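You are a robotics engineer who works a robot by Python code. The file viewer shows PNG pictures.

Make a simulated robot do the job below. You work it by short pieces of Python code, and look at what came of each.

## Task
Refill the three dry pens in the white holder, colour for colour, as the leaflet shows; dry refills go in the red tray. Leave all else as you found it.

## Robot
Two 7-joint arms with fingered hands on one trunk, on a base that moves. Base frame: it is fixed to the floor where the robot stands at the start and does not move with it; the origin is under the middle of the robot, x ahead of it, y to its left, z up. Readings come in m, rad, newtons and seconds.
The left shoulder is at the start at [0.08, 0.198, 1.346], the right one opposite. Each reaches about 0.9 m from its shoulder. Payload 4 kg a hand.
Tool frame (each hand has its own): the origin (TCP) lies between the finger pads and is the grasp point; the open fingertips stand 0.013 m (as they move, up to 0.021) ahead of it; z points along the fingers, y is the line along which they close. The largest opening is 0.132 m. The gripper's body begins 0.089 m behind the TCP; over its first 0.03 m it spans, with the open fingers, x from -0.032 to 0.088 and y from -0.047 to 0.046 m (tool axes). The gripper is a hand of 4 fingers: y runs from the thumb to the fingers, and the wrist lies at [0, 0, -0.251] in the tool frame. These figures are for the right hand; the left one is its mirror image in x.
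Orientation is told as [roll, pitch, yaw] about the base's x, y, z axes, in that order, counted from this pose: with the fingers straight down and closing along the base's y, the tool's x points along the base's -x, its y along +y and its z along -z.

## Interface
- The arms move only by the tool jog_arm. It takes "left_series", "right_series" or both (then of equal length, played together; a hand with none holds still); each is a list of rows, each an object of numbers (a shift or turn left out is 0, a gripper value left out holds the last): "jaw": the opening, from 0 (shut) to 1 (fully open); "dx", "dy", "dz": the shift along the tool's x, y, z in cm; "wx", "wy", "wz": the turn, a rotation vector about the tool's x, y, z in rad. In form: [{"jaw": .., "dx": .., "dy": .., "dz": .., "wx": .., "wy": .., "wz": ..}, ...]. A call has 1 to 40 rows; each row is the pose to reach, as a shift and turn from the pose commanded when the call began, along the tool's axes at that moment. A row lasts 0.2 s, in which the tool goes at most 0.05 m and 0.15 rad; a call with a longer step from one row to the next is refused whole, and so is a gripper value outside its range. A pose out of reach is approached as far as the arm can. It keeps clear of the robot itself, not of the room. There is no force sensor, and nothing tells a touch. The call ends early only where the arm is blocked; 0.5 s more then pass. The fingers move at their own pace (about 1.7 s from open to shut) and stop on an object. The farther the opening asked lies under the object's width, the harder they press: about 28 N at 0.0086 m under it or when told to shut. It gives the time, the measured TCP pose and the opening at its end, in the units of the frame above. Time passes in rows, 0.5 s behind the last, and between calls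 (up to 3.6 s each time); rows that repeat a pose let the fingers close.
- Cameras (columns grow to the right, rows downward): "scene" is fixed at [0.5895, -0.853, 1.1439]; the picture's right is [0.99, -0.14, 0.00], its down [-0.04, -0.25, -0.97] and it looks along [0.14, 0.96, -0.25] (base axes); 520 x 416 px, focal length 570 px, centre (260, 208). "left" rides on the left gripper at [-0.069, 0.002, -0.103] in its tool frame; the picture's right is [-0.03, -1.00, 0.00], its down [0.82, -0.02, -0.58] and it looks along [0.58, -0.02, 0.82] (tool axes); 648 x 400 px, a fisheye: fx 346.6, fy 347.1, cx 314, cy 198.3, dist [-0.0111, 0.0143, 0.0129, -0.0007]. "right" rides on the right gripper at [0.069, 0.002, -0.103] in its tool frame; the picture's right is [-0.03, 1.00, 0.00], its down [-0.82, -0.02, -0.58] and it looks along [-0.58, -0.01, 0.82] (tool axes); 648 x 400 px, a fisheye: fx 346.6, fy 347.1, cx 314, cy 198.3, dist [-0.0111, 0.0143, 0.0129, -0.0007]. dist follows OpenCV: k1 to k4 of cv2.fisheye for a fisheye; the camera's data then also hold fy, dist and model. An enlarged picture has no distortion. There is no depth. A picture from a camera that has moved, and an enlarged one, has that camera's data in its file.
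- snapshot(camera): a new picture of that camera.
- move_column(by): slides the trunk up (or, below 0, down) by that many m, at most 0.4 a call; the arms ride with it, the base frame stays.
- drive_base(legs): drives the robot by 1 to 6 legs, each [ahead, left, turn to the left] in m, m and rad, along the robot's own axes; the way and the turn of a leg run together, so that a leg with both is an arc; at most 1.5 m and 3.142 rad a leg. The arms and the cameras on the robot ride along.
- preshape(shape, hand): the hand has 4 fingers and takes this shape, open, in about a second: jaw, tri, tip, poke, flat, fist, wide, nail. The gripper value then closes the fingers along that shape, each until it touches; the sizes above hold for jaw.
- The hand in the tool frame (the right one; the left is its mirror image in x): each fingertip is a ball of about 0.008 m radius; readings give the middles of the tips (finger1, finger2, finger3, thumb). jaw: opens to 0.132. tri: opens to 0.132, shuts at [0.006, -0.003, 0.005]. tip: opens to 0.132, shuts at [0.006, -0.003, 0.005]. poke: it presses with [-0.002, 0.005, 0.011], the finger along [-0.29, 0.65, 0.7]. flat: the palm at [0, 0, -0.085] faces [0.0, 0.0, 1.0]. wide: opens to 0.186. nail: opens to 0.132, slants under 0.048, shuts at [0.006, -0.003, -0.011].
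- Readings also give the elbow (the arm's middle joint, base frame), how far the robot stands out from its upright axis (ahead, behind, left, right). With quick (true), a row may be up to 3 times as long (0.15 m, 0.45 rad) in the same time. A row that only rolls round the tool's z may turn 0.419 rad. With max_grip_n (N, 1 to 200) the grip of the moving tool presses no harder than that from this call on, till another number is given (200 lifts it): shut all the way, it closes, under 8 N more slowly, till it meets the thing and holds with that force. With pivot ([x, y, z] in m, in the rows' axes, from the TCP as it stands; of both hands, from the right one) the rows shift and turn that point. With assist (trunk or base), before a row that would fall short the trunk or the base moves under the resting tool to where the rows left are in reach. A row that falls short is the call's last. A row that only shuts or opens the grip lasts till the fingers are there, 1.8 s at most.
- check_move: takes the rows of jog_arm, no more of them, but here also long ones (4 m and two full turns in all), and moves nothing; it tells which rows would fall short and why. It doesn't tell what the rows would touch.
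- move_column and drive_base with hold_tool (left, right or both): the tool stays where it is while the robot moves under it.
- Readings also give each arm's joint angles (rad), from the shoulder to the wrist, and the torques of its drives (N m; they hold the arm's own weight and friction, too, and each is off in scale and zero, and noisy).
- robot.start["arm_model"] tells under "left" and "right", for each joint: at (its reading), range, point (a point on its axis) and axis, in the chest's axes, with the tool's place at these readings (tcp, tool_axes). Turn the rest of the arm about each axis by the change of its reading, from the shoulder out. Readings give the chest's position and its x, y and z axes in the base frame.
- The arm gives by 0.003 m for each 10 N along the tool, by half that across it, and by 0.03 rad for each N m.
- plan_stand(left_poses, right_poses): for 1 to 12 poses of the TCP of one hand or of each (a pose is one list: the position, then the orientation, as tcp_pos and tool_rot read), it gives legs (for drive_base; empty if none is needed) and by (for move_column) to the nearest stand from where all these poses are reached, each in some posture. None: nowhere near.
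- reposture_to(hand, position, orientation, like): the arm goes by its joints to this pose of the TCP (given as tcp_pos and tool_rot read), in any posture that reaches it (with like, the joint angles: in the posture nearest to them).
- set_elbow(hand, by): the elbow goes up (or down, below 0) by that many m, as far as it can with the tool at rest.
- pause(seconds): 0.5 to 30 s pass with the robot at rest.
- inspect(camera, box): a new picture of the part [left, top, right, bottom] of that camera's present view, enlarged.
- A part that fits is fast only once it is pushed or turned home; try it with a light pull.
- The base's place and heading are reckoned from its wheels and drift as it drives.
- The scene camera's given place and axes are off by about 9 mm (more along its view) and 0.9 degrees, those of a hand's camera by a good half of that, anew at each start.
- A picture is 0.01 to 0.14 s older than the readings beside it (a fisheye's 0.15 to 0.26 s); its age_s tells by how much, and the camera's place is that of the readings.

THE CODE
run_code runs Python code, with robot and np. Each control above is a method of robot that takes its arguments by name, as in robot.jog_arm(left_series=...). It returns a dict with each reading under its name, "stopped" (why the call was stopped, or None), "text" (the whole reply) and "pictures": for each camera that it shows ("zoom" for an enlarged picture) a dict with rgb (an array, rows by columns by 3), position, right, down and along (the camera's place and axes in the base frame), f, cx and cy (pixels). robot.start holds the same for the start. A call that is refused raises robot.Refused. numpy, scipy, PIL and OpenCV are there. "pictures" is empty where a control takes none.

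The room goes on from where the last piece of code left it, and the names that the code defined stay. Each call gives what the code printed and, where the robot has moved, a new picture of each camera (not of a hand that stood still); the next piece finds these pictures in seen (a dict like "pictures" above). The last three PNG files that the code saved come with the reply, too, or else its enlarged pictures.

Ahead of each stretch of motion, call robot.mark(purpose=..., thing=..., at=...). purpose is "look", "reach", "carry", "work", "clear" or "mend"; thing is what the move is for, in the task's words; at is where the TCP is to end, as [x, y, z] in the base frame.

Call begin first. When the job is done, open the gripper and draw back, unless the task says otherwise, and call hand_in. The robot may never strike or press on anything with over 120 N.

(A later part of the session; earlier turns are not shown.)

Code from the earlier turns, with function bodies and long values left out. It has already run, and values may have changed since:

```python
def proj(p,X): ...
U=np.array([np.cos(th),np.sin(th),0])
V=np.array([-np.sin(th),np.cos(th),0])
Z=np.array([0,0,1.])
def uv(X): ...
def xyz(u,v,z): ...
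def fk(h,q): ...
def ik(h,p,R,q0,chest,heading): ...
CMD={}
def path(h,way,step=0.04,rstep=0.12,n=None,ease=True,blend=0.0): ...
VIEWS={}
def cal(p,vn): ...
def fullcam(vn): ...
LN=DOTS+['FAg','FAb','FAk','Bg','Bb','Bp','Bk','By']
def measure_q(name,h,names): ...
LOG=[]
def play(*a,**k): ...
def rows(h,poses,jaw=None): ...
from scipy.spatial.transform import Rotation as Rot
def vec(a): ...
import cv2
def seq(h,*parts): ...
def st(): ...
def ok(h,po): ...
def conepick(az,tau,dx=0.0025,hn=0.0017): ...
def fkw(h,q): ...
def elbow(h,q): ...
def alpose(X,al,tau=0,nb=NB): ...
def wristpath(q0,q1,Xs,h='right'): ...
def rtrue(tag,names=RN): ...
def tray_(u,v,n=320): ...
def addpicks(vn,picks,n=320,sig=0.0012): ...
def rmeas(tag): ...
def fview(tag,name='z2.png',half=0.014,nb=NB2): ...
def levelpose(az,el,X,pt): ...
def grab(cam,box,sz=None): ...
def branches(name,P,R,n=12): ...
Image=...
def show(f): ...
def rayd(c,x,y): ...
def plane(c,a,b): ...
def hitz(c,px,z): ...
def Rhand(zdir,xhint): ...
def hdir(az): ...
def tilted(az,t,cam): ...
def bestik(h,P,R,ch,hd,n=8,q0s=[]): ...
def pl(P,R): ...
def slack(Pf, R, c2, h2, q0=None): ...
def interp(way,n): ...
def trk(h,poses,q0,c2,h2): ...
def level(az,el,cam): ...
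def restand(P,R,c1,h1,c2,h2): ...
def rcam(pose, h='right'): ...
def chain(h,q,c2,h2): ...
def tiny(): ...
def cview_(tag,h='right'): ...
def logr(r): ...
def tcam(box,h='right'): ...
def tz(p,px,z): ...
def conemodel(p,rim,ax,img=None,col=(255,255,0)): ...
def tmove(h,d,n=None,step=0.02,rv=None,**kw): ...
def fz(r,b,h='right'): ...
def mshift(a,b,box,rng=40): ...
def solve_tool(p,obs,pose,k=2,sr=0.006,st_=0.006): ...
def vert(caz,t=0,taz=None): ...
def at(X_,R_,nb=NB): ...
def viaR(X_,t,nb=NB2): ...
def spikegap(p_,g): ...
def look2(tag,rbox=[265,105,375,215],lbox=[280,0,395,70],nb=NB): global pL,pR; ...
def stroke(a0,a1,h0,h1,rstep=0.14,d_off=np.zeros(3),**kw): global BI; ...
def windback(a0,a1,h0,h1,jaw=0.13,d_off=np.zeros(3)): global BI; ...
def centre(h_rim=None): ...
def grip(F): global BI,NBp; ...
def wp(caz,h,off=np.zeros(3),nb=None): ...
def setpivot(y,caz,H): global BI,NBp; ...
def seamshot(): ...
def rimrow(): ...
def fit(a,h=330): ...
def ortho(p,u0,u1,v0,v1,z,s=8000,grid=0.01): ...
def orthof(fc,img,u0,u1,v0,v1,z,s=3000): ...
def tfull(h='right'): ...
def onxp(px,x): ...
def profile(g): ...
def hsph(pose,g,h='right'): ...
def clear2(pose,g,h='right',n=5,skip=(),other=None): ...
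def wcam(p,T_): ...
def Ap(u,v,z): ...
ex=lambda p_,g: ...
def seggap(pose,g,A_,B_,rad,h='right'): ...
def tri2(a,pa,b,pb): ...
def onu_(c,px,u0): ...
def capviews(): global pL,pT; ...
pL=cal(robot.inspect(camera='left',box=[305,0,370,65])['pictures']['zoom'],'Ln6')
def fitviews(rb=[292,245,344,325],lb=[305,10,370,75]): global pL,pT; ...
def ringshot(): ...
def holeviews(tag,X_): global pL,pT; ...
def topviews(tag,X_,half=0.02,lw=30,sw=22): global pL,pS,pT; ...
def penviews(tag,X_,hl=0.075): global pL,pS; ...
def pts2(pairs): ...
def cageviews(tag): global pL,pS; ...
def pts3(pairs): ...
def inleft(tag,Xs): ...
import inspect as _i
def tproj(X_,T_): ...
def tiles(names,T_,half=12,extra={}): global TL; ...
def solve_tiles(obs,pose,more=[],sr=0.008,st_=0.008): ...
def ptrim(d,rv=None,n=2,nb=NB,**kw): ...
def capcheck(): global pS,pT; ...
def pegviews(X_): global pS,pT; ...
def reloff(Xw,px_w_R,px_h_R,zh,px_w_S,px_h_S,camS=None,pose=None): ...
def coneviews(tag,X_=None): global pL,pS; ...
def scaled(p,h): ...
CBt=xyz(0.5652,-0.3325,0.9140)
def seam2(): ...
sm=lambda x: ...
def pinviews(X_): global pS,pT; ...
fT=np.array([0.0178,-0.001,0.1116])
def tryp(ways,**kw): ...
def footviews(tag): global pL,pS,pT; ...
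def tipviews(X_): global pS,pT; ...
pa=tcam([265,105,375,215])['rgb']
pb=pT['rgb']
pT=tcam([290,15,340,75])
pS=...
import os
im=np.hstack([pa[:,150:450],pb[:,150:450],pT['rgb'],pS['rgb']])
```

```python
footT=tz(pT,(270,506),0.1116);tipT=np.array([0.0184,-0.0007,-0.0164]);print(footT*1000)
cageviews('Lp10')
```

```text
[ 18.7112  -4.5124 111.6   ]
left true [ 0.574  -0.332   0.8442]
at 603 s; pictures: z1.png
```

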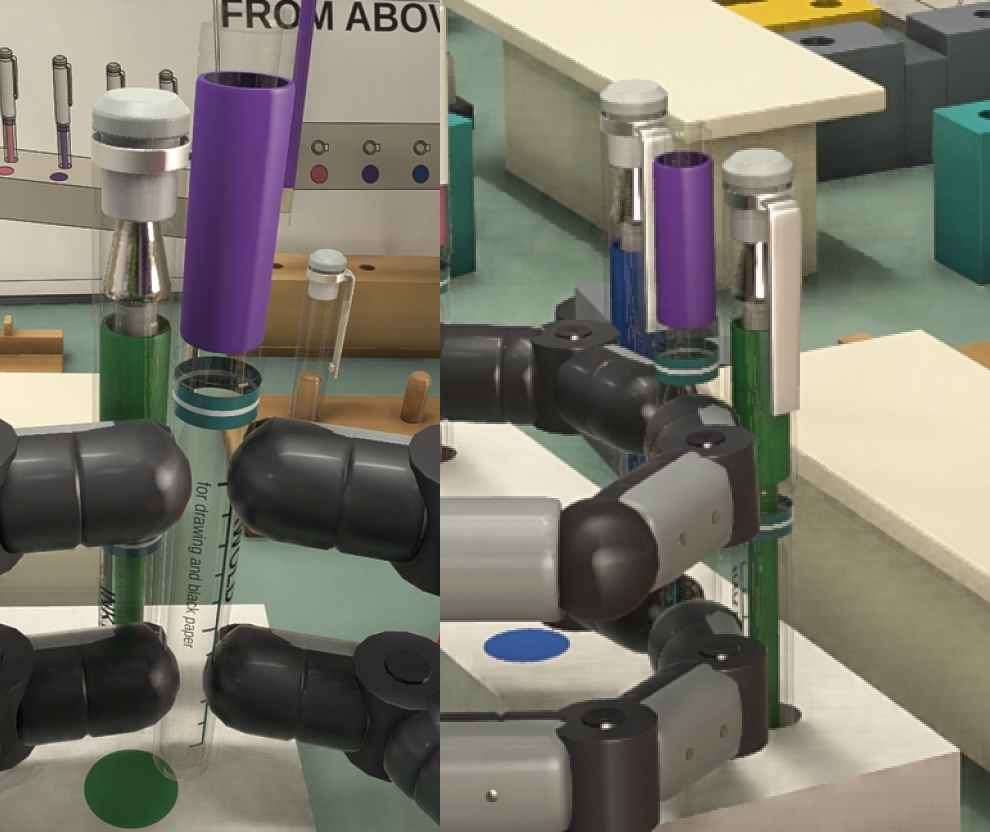

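```python
Xs=pts3([((245.5,80),(682,159)),((216,396),(687,367))]);inleft('Lp10',Xs)
Xb=onu_(pL,((183+200)*648/832,762*648/832),Xs[1]@U);print(uv(Xb))
axB=(Xs[0]-Xs[1]);axB/=np.linalg.norm(axB);print('axis',np.round([axB@U,axB@V],4))
axB=vec([0.004,-0.008,1]);axB/=np.linalg.norm(axB)
MOUTH=Xs[0]+axB*0.0067;print(uv(MOUTH))
def align(axT,axW,R_):
    "turn R_ the short way so that the tool direction axT points along axW"
    a=R_@axT/np.linalg.norm(axT);c=np.cross(a,axW);return Rot.from_rotvec(c/np.linalg.norm(c)*np.arctan2(np.linalg.norm(c),a@axW)).as_matrix()@R_
Ri=align(footT-tipT,-axB,vert(90))@Rot.from_rotvec([0.002,0.008,0]).as_matrix()
print(Rot.from_matrix(vert(90).T@Ri).as_rotvec())
BIh=vec([-0.0015,0.0035,0.0005])
P1,R0=CMD['right'];tg=at(MOUTH+axB*0.007-BIh,Ri,footT)
po=seq('right',([at(xyz(0.79,-0.385,0.875),R0,footT),at(xyz(0.66,-0.352,0.938),Ri,footT),at(MOUTH+vec([0.012,-0.004,0.014])-BIh,Ri,footT),tg],dict(step=0.026,blend=0.9)))
print([uv(p+R_@footT).round(3).tolist() for p,R_ in po])
c2,h2,q=st();Q,E=trk('right',po,q['right'],c2,h2);print(len(po),E.max(),Q[-1].round(2))
print(robot.check_move(right_series=rows('right',po))['text'].split('\n')[0][:200]);tiny()
```

```text
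[ 0.5658 -0.333   0.9092] tool [-65.   -2.4  -8.4]
[ 0.5663 -0.3328  0.8725] tool [-28.3  -1.7  -7.8]
[ 0.5663 -0.3324  0.8015]
axis [-0.014  -0.0052]
[ 0.5658 -0.3331  0.9159]
[-0.0238  0.0136  0.0001]
[[0.822, -0.395, 0.819], [0.816, -0.393, 0.829], [0.807, -0.39, 0.845], [0.794, -0.386, 0.865], [0.777, -0.382, 0.881], [0.756, -0.376, 0.891], [0.735, -0.371, 0.902], [0.713, -0.366, 0.912], [0.692, -0.36, 0.922], [0.671, -0.355, 0.932], [0.648, -0.35, 0.936], [0.624, -0.347, 0.934], [0.599, -0.343, 0.931], [0.581, -0.34, 0.928], [0.571, -0.338, 0.924], [0.567, -0.337, 0.922]]
16 1.8422120751311467e-06 [-0.27 -0.91  1.64  1.3   1.12 -2.66  1.36]
every row is in reach
at 603 s; pictures: scene, z0.png
```

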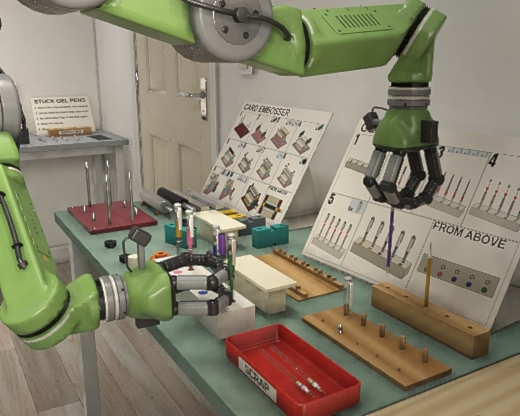

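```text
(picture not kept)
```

```python
axB=vec([-0.009,-0.006,1]);axB/=np.linalg.norm(axB);MOUTH=Xs[0]+axB*0.0067
Ri=align(footT-tipT,-axB,vert(90))@Rot.from_rotvec([0.001,0.009,0]).as_matrix()
tg=at(MOUTH+axB*0.006-BIh,Ri,footT)
po=seq('right',([at(xyz(0.79,-0.385,0.875),R0,footT),at(xyz(0.66,-0.352,0.938),Ri,footT),at(MOUTH+vec([0.012,-0.004,0.014])-BIh,Ri,footT),tg],dict(step=0.026,blend=0.9)))
r=play(right=po+[po[-1]]*2)
def footviews(tag):
    global pL,pS,pT
    measure_q(tag,'left',LN);VIEWS[tag]['use']=False;print('left true',uv(VIEWS[tag]['fit'][0]))
    pL=cal(robot.inspect(camera='left',box=[310,0,376,66])['pictures']['zoom'],tag)
    q=proj(fullcam('S'),CBt+Z*0.005);pS=scaled(cal(robot.inspect(camera='scene',box=[int(q[0])-15,int(q[1])-18,int(q[0])+15,int(q[1])+18])['pictures']['zoom'],'S'),648)
    pT=tcam([285,30,335,80]);Image.fromarray(np.hstack([pL['rgb'],pS['rgb'],pT['rgb'][:,100:550]])).save('z1.png')
footviews('Lp11')
```

```text
right t 607.1 uvz [ 0.562  -0.3537  1.0352] err mm(uvz) [-5.4  3.   2.3] rot err [-0.002 -0.007  0.001] gap 0.0
  tips [[0.0182, 0.0061, -0.011], [-0.0178, 0.0063, -0.0111], [-0.018, -0.0061, -0.0122], [0.0177, -0.0078, -0.0115]] 
  q [-0.297, -0.963, 1.646, 1.344, 1.07, -2.616, 1.347] chest [0.2724, -0.1434, 1.3876]
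left true [ 0.5735 -0.332   0.8442]
at 607 s; pictures: scene, right, z1.png
```

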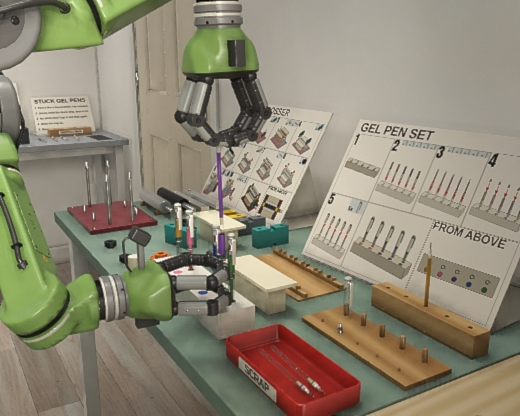

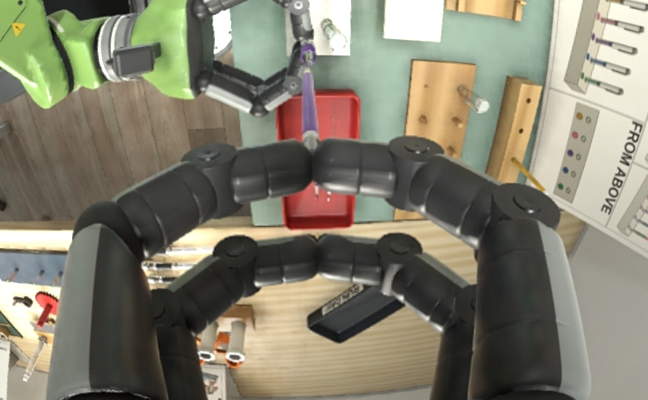

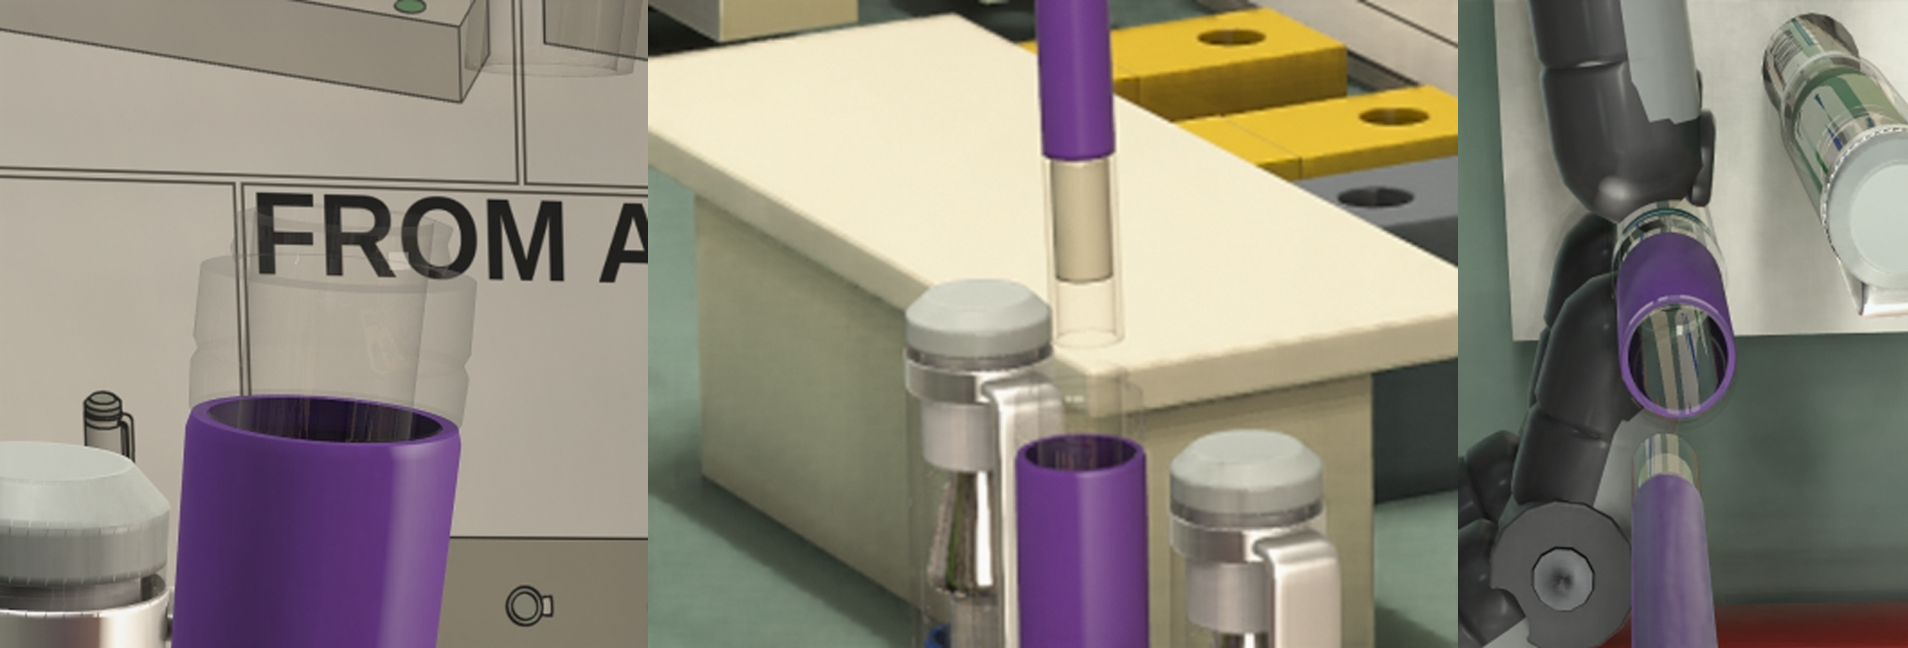

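```python
def two(a,b): return tri2(pL,a,pS,(b[0]-648,b[1]))
Xf,e1=two((549,66),(1088,337));Xsl,e2=two((325,420),(1080,452));print(uv(Xf),e1,uv(Xsl),e2)
MOUTH=Xsl+axB*0.0067;d_=Xf-MOUTH;print('foot minus mouth',np.round([d_@U*1e3,d_@V*1e3,d_[2]*1e3],2))
print('foot in tool',tz(pT,(304,460),0.1116)*1000,'was',footT*1000)
pb2=tcam([265,105,375,215])['rgb'];Image.fromarray(np.hstack([pb,pb2])).save('z1.png')
```

```text
[ 0.5632 -0.3394  0.9206] 0.93 [ 0.5655 -0.3331  0.9093] 0.74
foot minus mouth [-2.2  -6.17  4.58]
foot in tool [ 15.3781  -4.9305 111.6   ] was [ 18.7112  -4.5124 111.6   ]
at 607 s; pictures: z1.png
```

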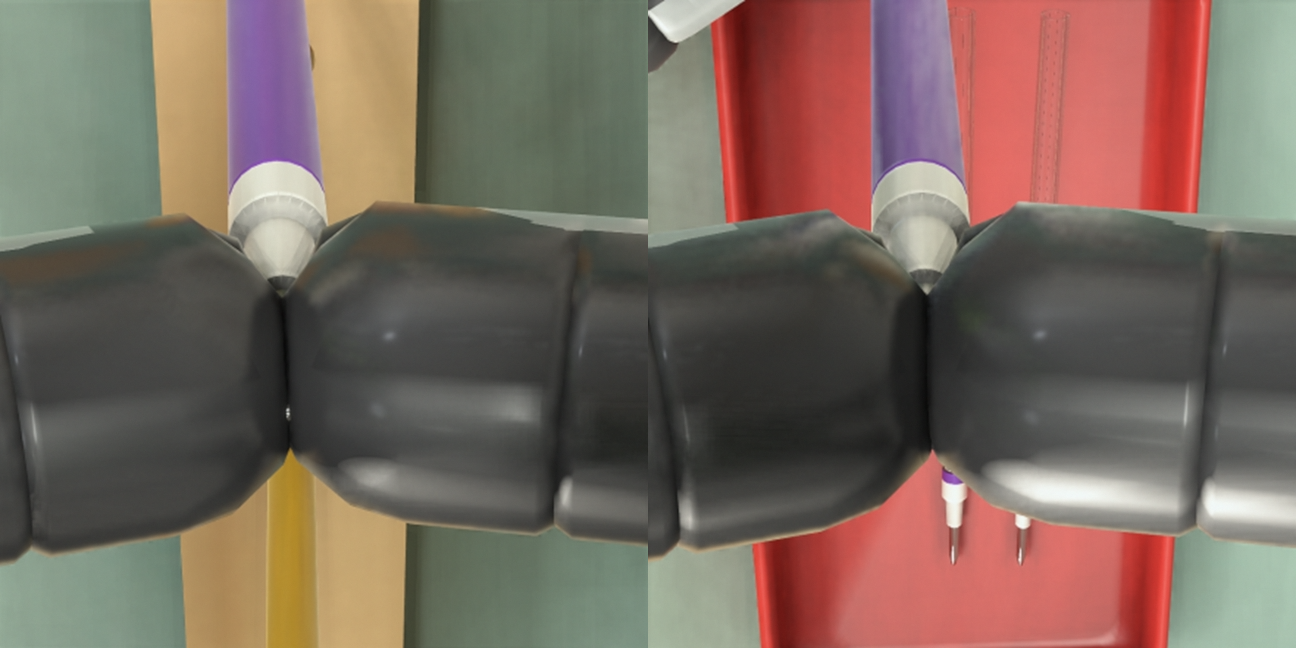

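```python
footT=tz(pT,(304,460),0.1116);P1,R0=CMD['right']
Ri=align(footT-tipT,-axB,R0);Ri=Ri@Rot.from_rotvec([0.001,0.007,0]).as_matrix()
tg=at(P1+R0@footT-d_+axB*0.003,Ri,footT)
po=path('right',[tg],n=3);r=play(right=po+[po[-1]])
footviews('Lp11')
```

```text
right t 608.0 uvz [ 0.5652 -0.3487  1.0319] err mm(uvz) [-4.1  4.5  1. ] rot err [-0.007 -0.012 -0.   ] gap 0.0
  tips [[0.0182, 0.0061, -0.011], [-0.0178, 0.0063, -0.0111], [-0.018, -0.0061, -0.0122], [0.0177, -0.0078, -0.0115]] 
  q [-0.295, -0.949, 1.623, 1.351, 1.066, -2.59, 1.332] chest [0.2722, -0.1434, 1.3876]
left true [ 0.5737 -0.3319  0.8442]
at 608 s; pictures: scene, right, z1.png
```

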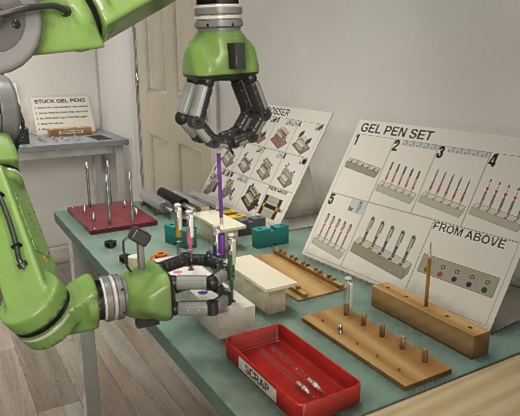

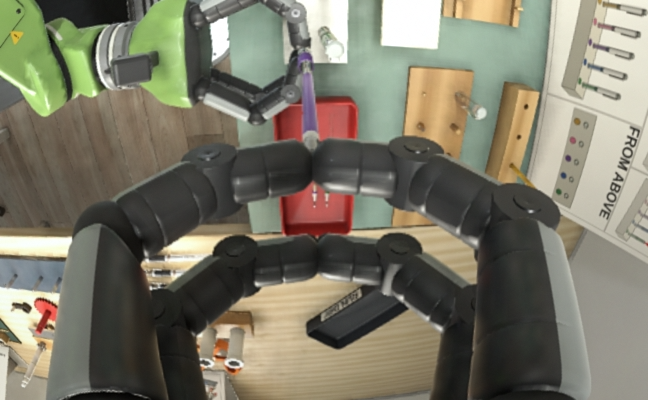

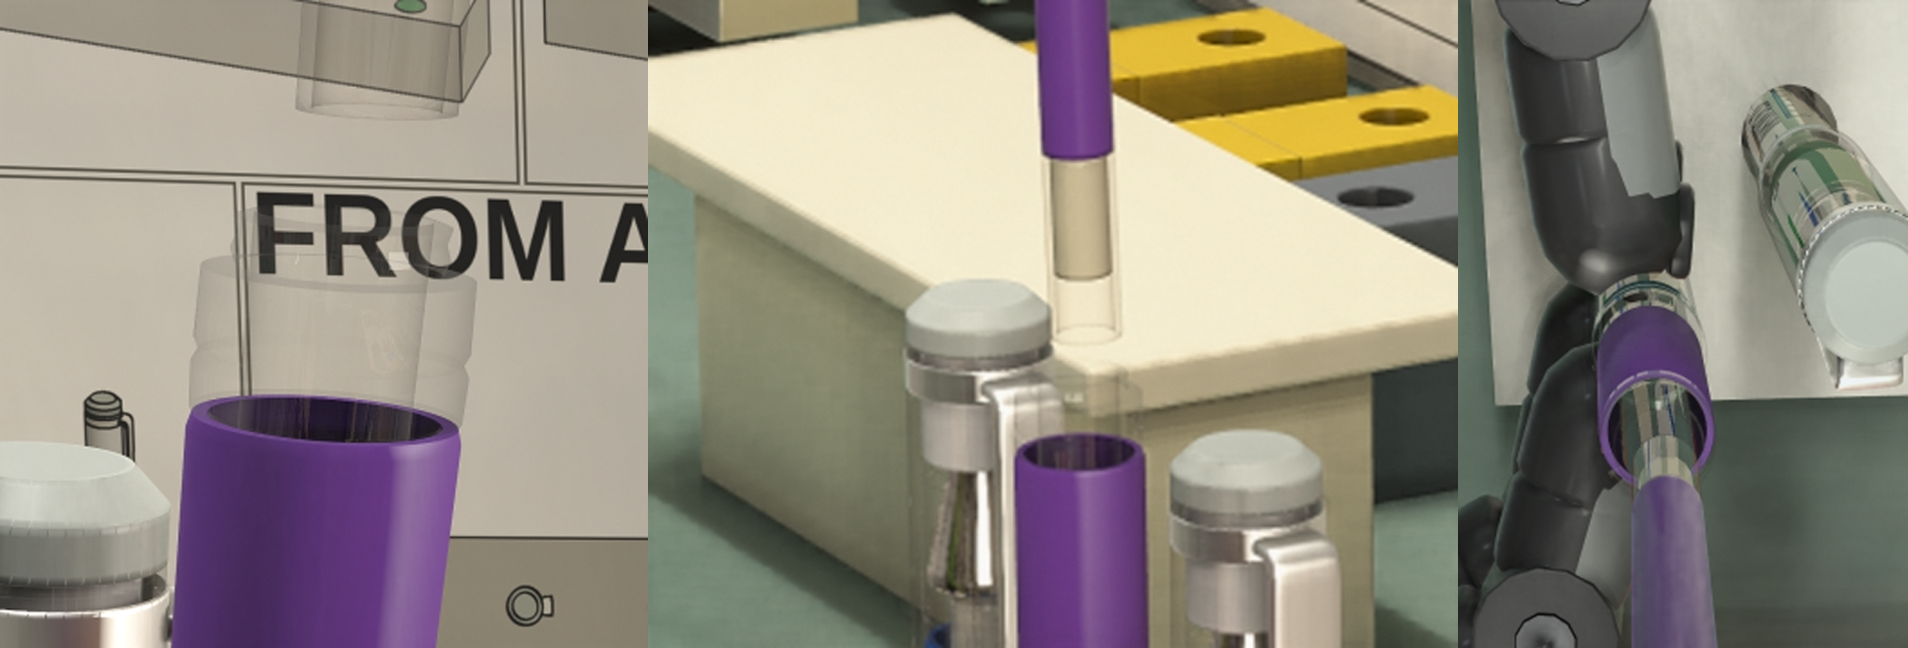

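```python
def offs(fL,fS,sL=(325,420),sS=(1080,452)):
    Xf,e1=two(fL,fS);Xsl,e2=two(sL,sS);h=Xf[2]-Xsl[2];d=Xf-(Xsl+axB*h);print('lateral',np.round([d@U*1e3,d@V*1e3],2),'above mouth',round((h-0.0067)*1e3,2),e1,e2);return d
d_=offs((378,111),(1087,334))
print(proj(pL,Xsl+axB*0.005),proj(pL,Xsl+axB*0.0107),proj(pS,Xsl+axB*0.0107)+[648,0],proj(pL,Xsl),proj(pS,Xsl)+[648,0])
```

```text
lateral [ 0.36 -0.91] above mouth 3.0 0.78 0.75
[343.384  277.4645] [361.0979  89.3547] [1076.9761  314.3452] [328.9389 430.8603] [1080.2373  447.2161]
at 608 s; pictures: none, as the robot has not moved
```

```python
def nudge(du,dv,dz,n=1,hold=1,**kw):
    P_,R_=CMD['right'];po=path('right',[(P_+vec([du,dv,dz])/1000,R_)],n=n)
    return play(right=po+[po[-1]]*hold,**kw)
r=nudge(-0.35,0.8,-1.2)
footviews('Lp11')
```

```text
right t 608.8 uvz [ 0.5643 -0.3487  1.0299] err mm(uvz) [-4.6  3.7  0.2] rot err [-0.007 -0.012 -0.   ] gap 0.0
  tips [[0.0182, 0.0061, -0.011], [-0.0178, 0.0063, -0.0111], [-0.018, -0.0061, -0.0122], [0.0177, -0.0078, -0.0115]] 
  q [-0.295, -0.949, 1.618, 1.354, 1.063, -2.587, 1.328] chest [0.2723, -0.1434, 1.3876]
left true [ 0.5736 -0.332   0.8443]
at 609 s; pictures: scene, z1.png
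```

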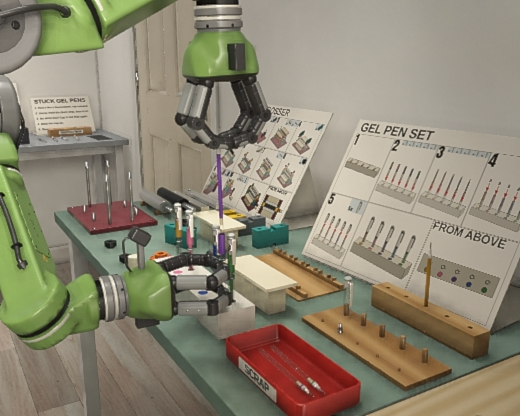

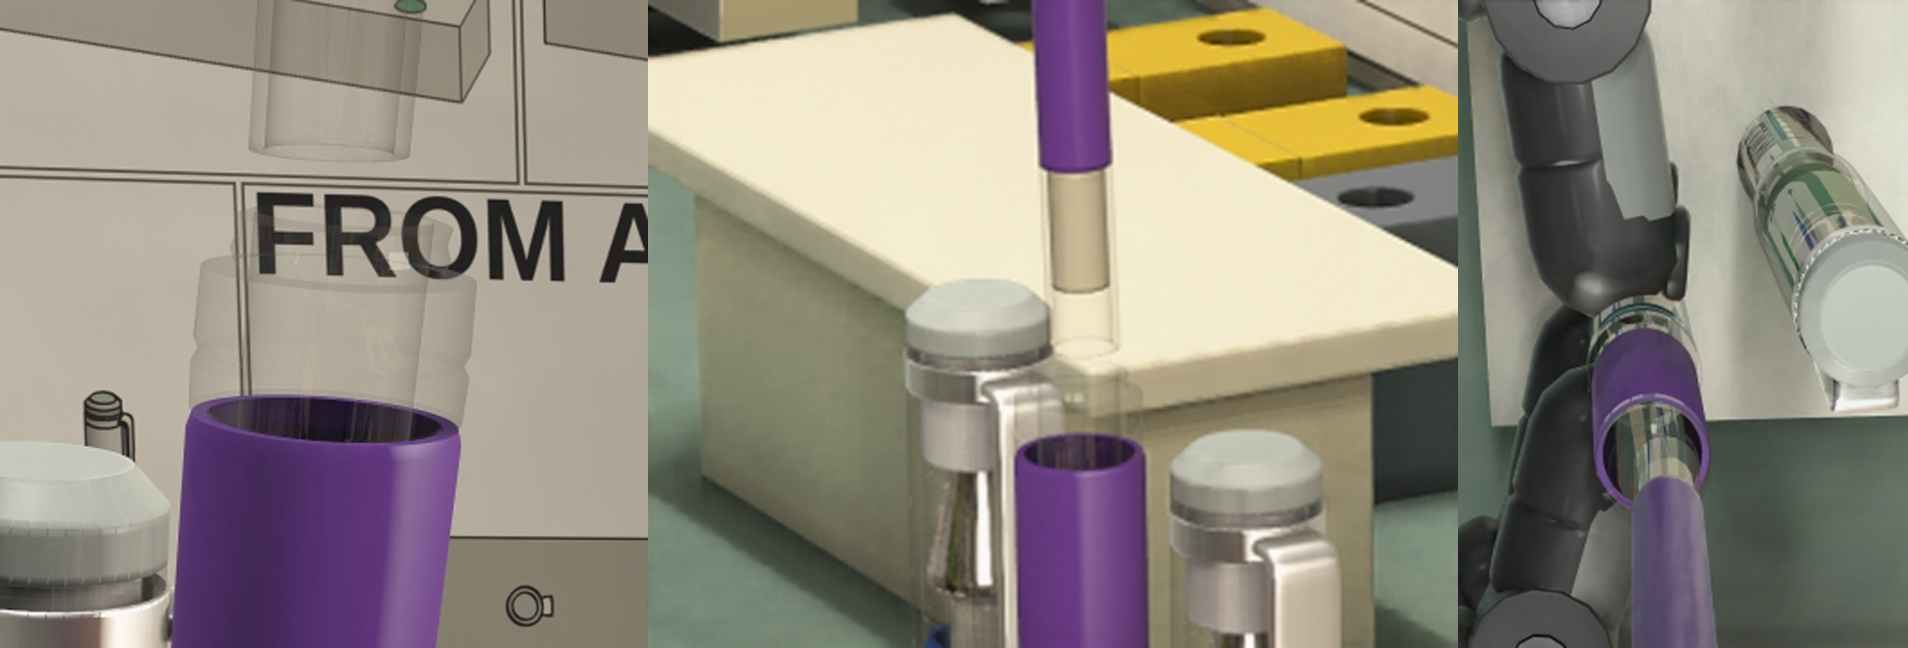

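```python
d_=offs((330,153),(1085,347))
r=nudge(-0.5,-0.3,0)
footviews('Lp11')
```

```text
lateral [0.87 0.53] above mouth 1.59 0.98 0.79
right t 609.2 uvz [ 0.5644 -0.3488  1.03  ] err mm(uvz) [-4.   3.9  0.3] rot err [-0.007 -0.012 -0.   ] gap 0.0
  tips [[0.0182, 0.0061, -0.011], [-0.0178, 0.0063, -0.0111], [-0.018, -0.0061, -0.0122], [0.0177, -0.0078, -0.0115]] 
  q [-0.295, -0.949, 1.618, 1.354, 1.063, -2.585, 1.328] chest [0.2723, -0.1434, 1.3876]
left true [ 0.5736 -0.3319  0.8442]
at 609 s; pictures: scene, z1.png
```

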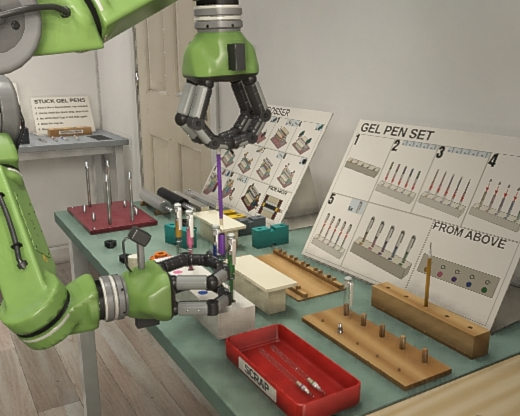

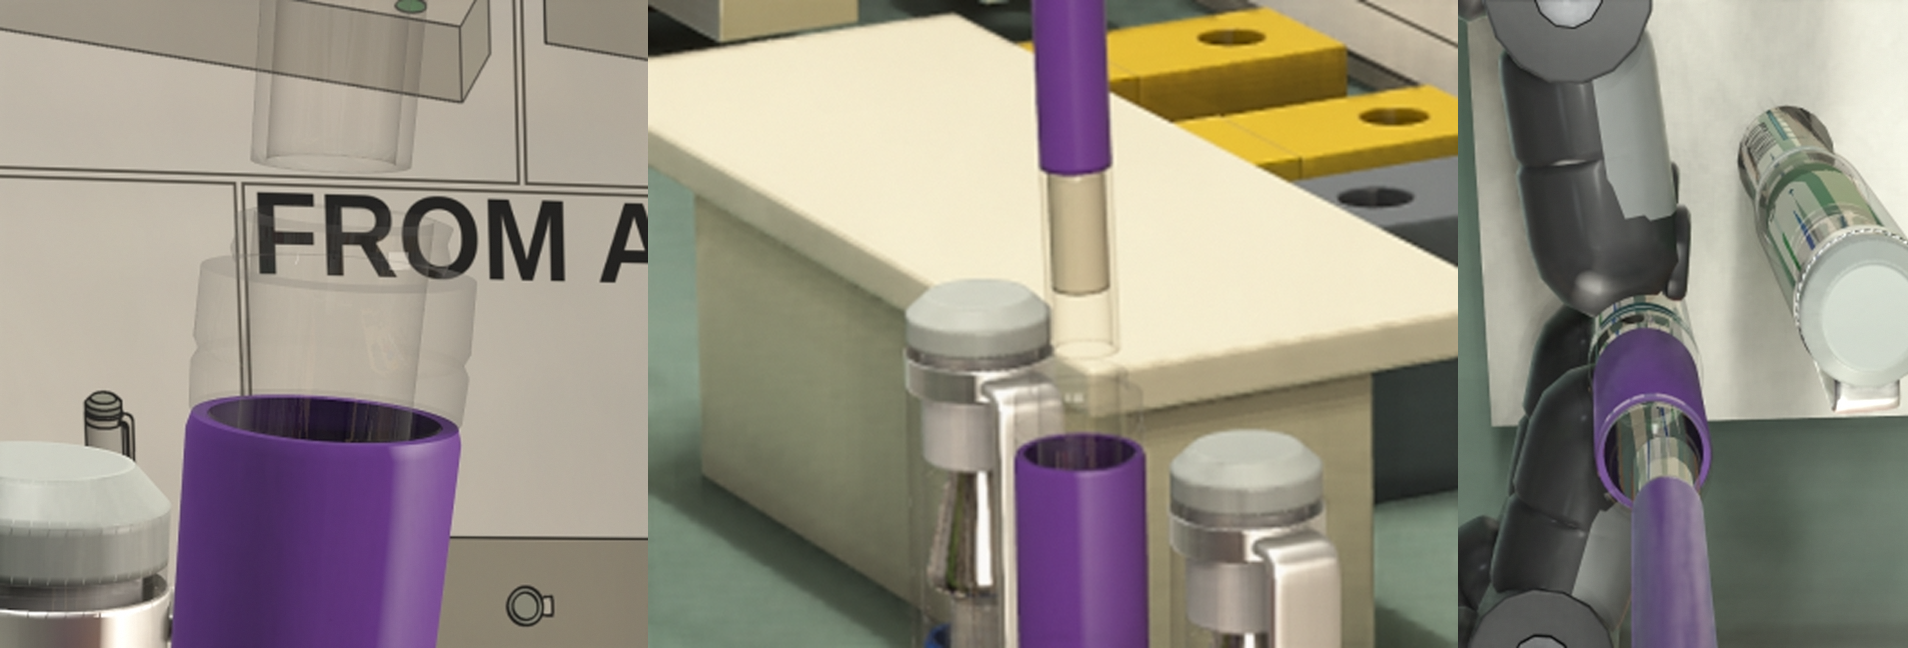

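```python
r=nudge(-0.6,-0.3,0.1,hold=2)
footviews('Lp11')
```

```text
right t 609.9 uvz [ 0.5613 -0.3491  1.0311] err mm(uvz) [-6.5  3.9  1.3] rot err [-0.004 -0.016  0.002] gap 0.0
  tips [[0.0182, 0.0061, -0.011], [-0.0178, 0.0063, -0.0111], [-0.018, -0.0061, -0.0122], [0.0177, -0.0078, -0.0115]] 
  q [-0.293, -0.958, 1.618, 1.365, 1.063, -2.585, 1.328] chest [0.2722, -0.1434, 1.3876]
left true [ 0.5736 -0.332   0.8444]
at 610 s; pictures: scene, z1.png
```

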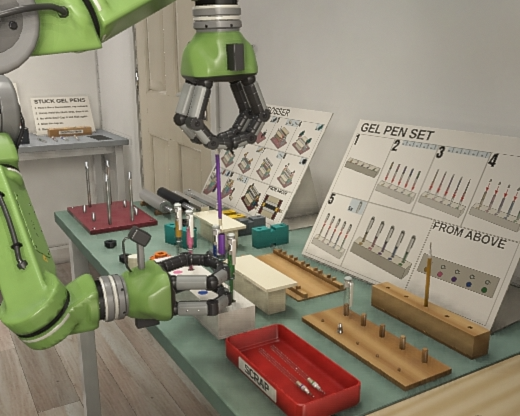

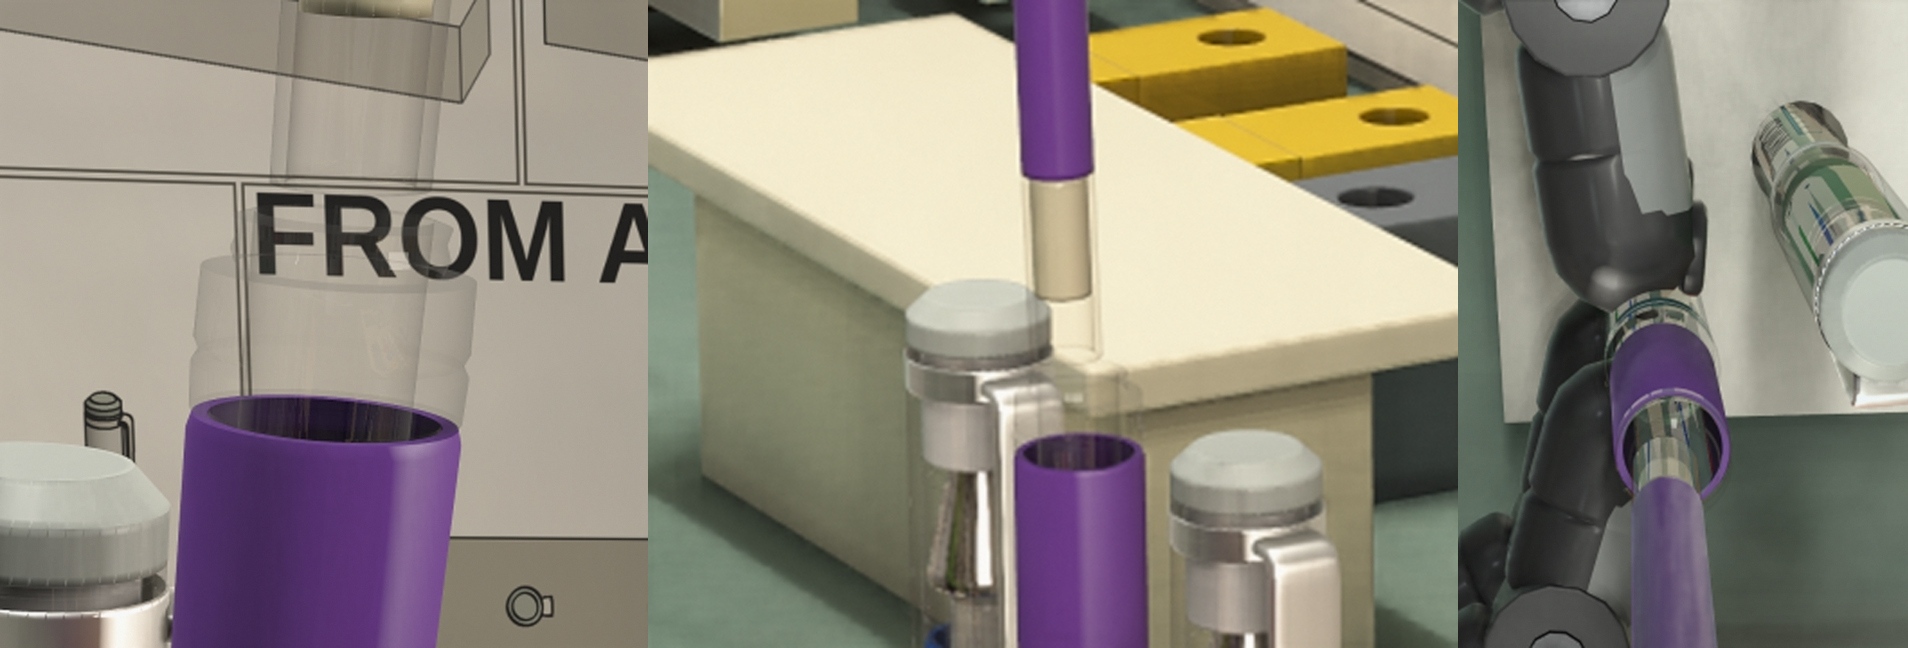

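```python
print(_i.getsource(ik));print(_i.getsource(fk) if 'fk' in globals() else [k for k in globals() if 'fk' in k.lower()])
for r in LOG[-6:]: print(r['time'],r['right_joint angles'],r['right_joint torques'])
d_=offs((352,183),(1068,355))
```

```text
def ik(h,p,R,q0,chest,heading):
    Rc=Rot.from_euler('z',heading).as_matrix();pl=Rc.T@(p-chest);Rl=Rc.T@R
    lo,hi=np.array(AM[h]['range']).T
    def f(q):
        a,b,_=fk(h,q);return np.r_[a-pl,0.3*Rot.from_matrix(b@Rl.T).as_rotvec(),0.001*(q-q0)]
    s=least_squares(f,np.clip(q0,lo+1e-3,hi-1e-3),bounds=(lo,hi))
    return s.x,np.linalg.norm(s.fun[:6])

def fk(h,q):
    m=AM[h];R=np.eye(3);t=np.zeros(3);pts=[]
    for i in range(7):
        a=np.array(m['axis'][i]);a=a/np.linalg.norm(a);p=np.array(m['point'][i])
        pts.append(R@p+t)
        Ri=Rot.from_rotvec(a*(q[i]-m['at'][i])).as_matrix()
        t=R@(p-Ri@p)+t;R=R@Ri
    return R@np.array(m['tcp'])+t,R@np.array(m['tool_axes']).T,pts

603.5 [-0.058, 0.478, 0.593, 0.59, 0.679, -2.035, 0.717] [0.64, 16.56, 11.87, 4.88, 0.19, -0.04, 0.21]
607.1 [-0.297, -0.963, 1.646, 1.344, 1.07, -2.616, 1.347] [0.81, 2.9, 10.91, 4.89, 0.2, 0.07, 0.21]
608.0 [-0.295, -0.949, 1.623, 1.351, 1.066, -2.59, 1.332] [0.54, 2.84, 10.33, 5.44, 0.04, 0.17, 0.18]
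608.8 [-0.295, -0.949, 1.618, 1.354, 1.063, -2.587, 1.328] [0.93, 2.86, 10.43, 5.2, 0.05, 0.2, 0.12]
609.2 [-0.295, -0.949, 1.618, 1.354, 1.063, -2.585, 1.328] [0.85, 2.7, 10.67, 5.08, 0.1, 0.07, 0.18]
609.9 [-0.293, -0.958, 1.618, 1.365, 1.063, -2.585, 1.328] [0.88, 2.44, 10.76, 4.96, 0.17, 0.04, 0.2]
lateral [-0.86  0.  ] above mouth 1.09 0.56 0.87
at 610 s; pictures: none, as the robot has not moved
```

```python
def jac(h,q,pt):
    c2,h2,_=st();Rc=Rot.from_euler('z',h2).as_matrix();p0,R0_,_=fk(h,q);J=np.zeros((6,7))
    for i in range(7):
        dq=np.zeros(7);dq[i]=1e-5;p,R_,_=fk(h,q+dq);d=Rc@((p+R_@pt)-(p0+R0_@pt))/1e-5;w=Rc@Rot.from_matrix(R_@R0_.T).as_rotvec()/1e-5
        J[:,i]=[d@U,d@V,d[2],w@U,w@V,w[2]]
    return J
c2,h2,q=st();J=jac('right',q['right'],footT);print(J.round(3))
Jp=np.linalg.pinv(J)
for d in ([-0.35,0.8,-1.2],[-0.5,-0.3,0],[-0.6,-0.3,0.1],[0,0,-1],[1,0,0],[0,1,0]): print(d,(Jp@np.r_[np.array(d)/1000,0,0,0]*1000).round(1))
print('null',np.linalg.svd(J)[2][-1].round(2))
for a,b in ((-4,-3),(-3,-2),(-2,-1)):
    dq=np.array(LOG[b]['right_joint angles'])-np.array(LOG[a]['right_joint angles']);print((dq*1000).round(0),(J@dq*1000)[:3].round(2))
```

```text
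[[ 0.101  0.45   0.357  0.251 -0.098  0.082  0.015]
 [-0.288  0.126  0.1    0.07   0.32   0.307  0.005]
 [ 0.     0.305  0.442  0.311  0.018  0.024  0.001]
 [ 0.001  0.268  0.268  0.268  0.865  0.866  0.054]
 [-0.    -0.963 -0.963 -0.963  0.241 -0.196  0.025]
 [-1.     0.001  0.001  0.001  0.44  -0.459 -0.998]]
[-0.35, 0.8, -1.2] [-3.   1.4 -5.3  2.2 -3.5  4.1 -0.4]
[-0.5, -0.3, 0] [ 0.5 -2.6 -0.2  2.8  0.1 -0.1 -0.5]
[-0.6, -0.3, 0.1] [ 0.5 -3.3  0.3  3.1  0.3 -0.4 -0.1]
[0, 0, -1] [-0.   1.9 -4.8  1.6 -2.4  2.9 -2.4]
[1, 0, 0] [ 0.9  4.7  0.  -4.6  0.2 -0.2 -0.8]
[0, 1, 0] [-3.4  0.9  0.6 -1.7 -0.7  0.6  2.8]
null [ 0.    0.35 -0.45  0.32  0.4  -0.49  0.41]
[ 0.  0. -5.  3. -3.  3. -4.] [-0.55 -0.35 -1.26]
[0. 0. 0. 0. 0. 2. 0.] [0.16 0.61 0.05]
[ 2. -9.  0. 11.  0.  0.  0.] [-1.09 -0.94  0.67]
at 610 s; pictures: none, as the robot has not moved
```

```python
def jstep(dq_mrad,n=1,hold=1,**kw):
    "command the tool move that belongs to this small joint step"
    c2,h2,q=st();q0=q['right'];p0,R0_,_=fk('right',q0);P_,R_=CMD['right'];po=[]
    for s in np.arange(1,n+1)/n:
        p,R1,_=fk('right',q0+s*np.array(dq_mrad)/1000);po.append((P_+R_@R0_.T@(p-p0),R_@R0_.T@R1))
    r=play(right=po+[po[-1]]*hold,quiet=True,**kw);print('dq',((np.array(r['right_joint angles'])-q0)*1000).round(0));return r
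print(J@np.array([0,0,0,0,-4,4,9]))
r=jstep([0,0,0,0,-4,4,9],hold=2)
footviews('Lp11')
```

```text
[  0.8605  -0.007    0.0346   0.4887  -1.5229 -12.581 ]
dq [ 5.  2.  5. -5.  2.  4.  7.]
left true [ 0.5736 -0.332   0.8442]
at 611 s; pictures: scene, z1.png
```

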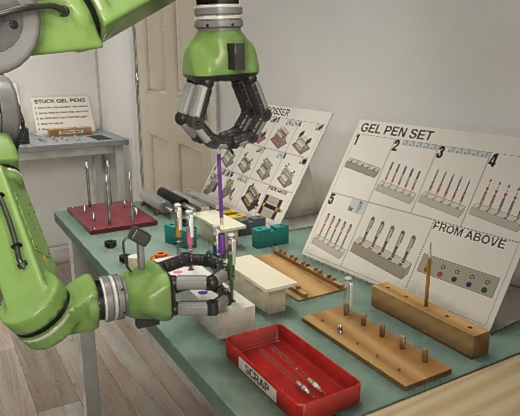

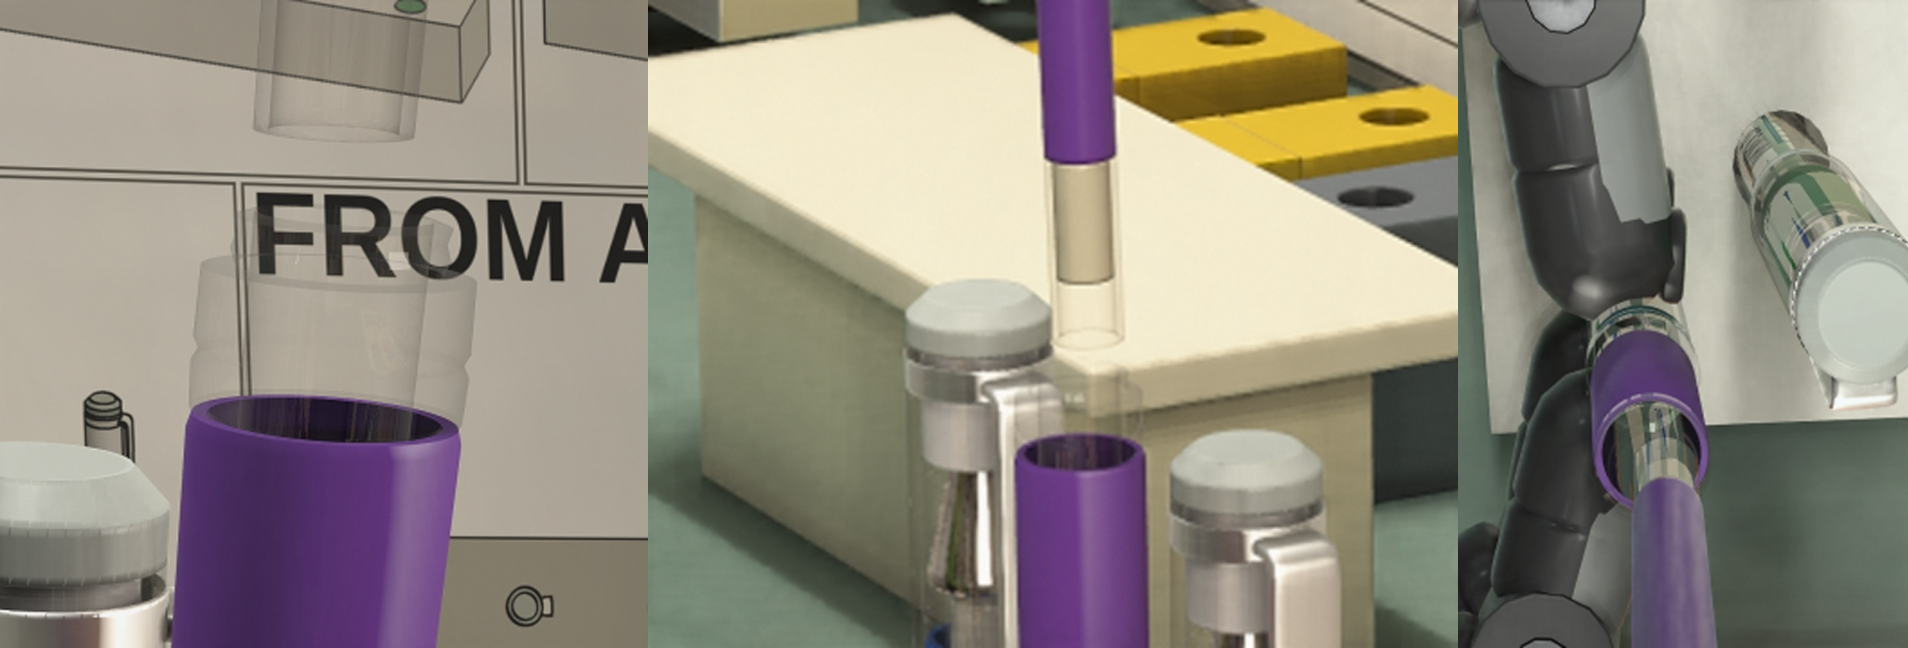

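```python
P1,R0=CMD['right'];b0=LOG[-1]
dl=vec([-0.00095,-0.00025,0])
r=play(right=[(P1+dl-Z*z/1000,R0) for z in (0.6,1.6,2.8,4.0)]);print(fz(r,b0))
footviews('Lp11')
```

```text
right t 611.7 uvz [ 0.5653 -0.3492  1.0268] err mm(uvz) [-2.   4.1  1. ] rot err [-0.    -0.013 -0.001] gap 0.0
  tips [[0.0182, 0.0061, -0.011], [-0.0178, 0.0063, -0.0111], [-0.018, -0.0061, -0.0122], [0.0177, -0.0078, -0.0115]] 
  q [-0.29, -0.949, 1.602, 1.367, 1.051, -2.564, 1.325] chest [0.2723, -0.1434, 1.3876]
[ 0.15  0.44  0.37 -0.65 -0.01 -0.08 -0.07]
left true [ 0.5736 -0.3319  0.8443]
at 612 s; pictures: scene, right, z1.png
```

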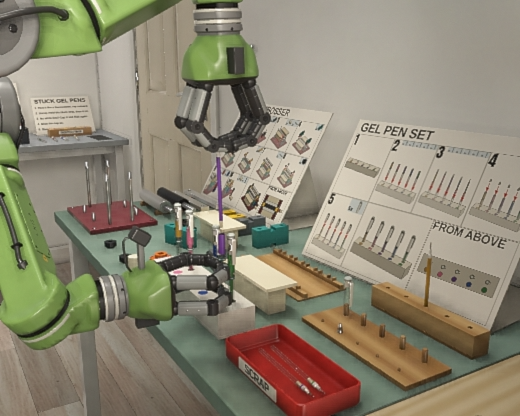

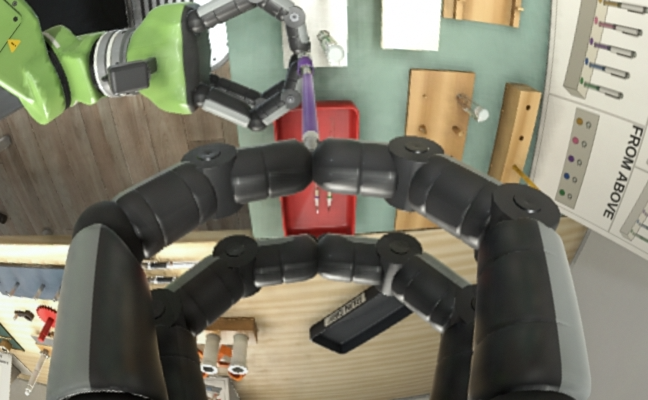

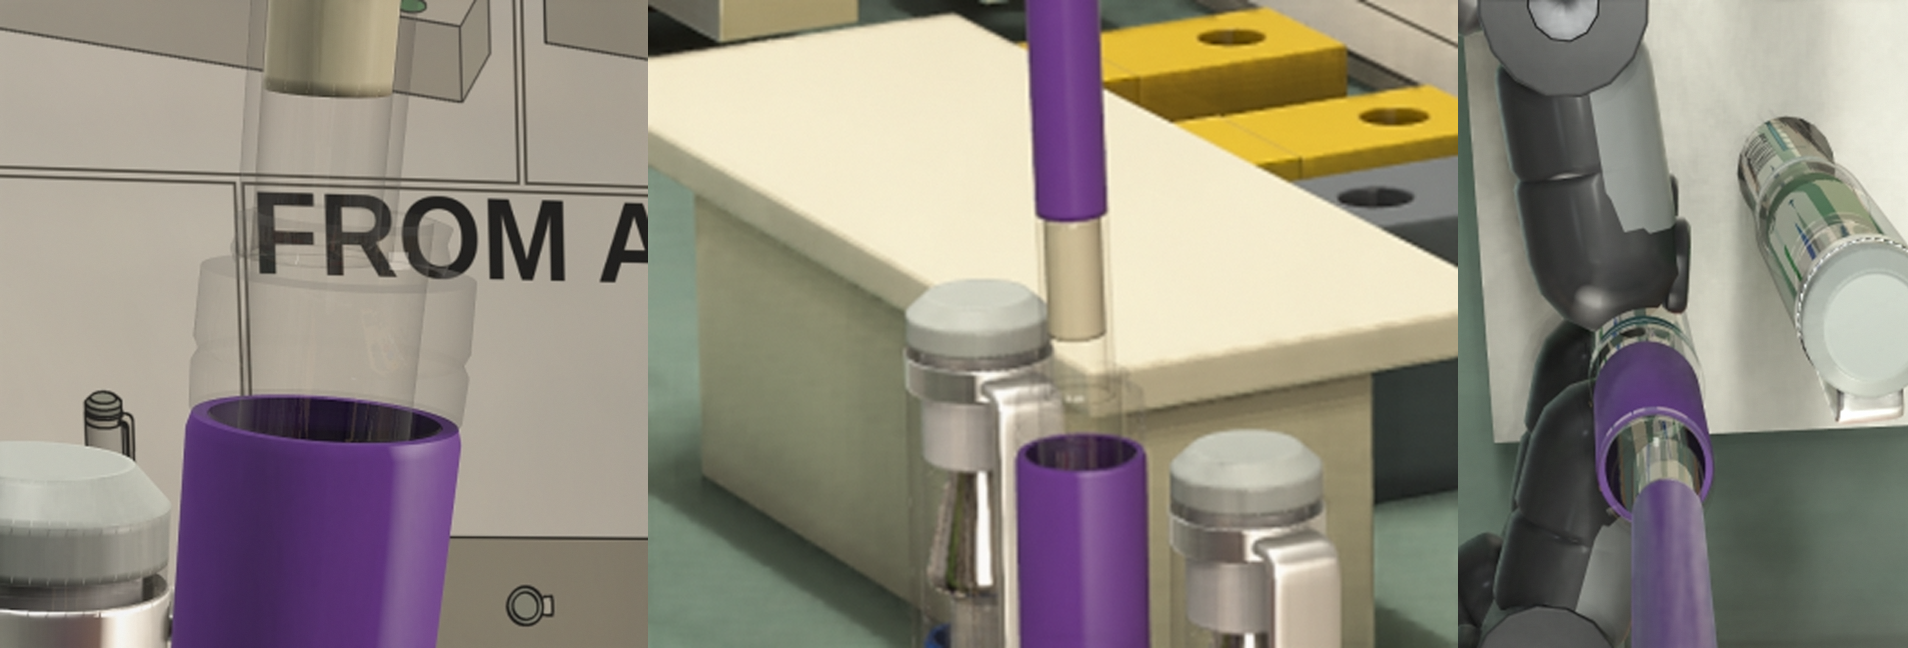

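```python
a=pL['rgb'][120:400,170:500].astype(float);a=np.clip((a-a.mean())*3+140,0,255).astype(np.uint8)
b=pS['rgb'][320:470,350:520].astype(float);b=np.clip((b-b.mean())*2+140,0,255).astype(np.uint8)
Image.fromarray(np.hstack([cv2.resize(a,None,fx=3,fy=3,interpolation=cv2.INTER_CUBIC),cv2.resize(b,(952,840),interpolation=cv2.INTER_CUBIC)])).save('z1.png')
```

```text
at 612 s; pictures: z1.png
```

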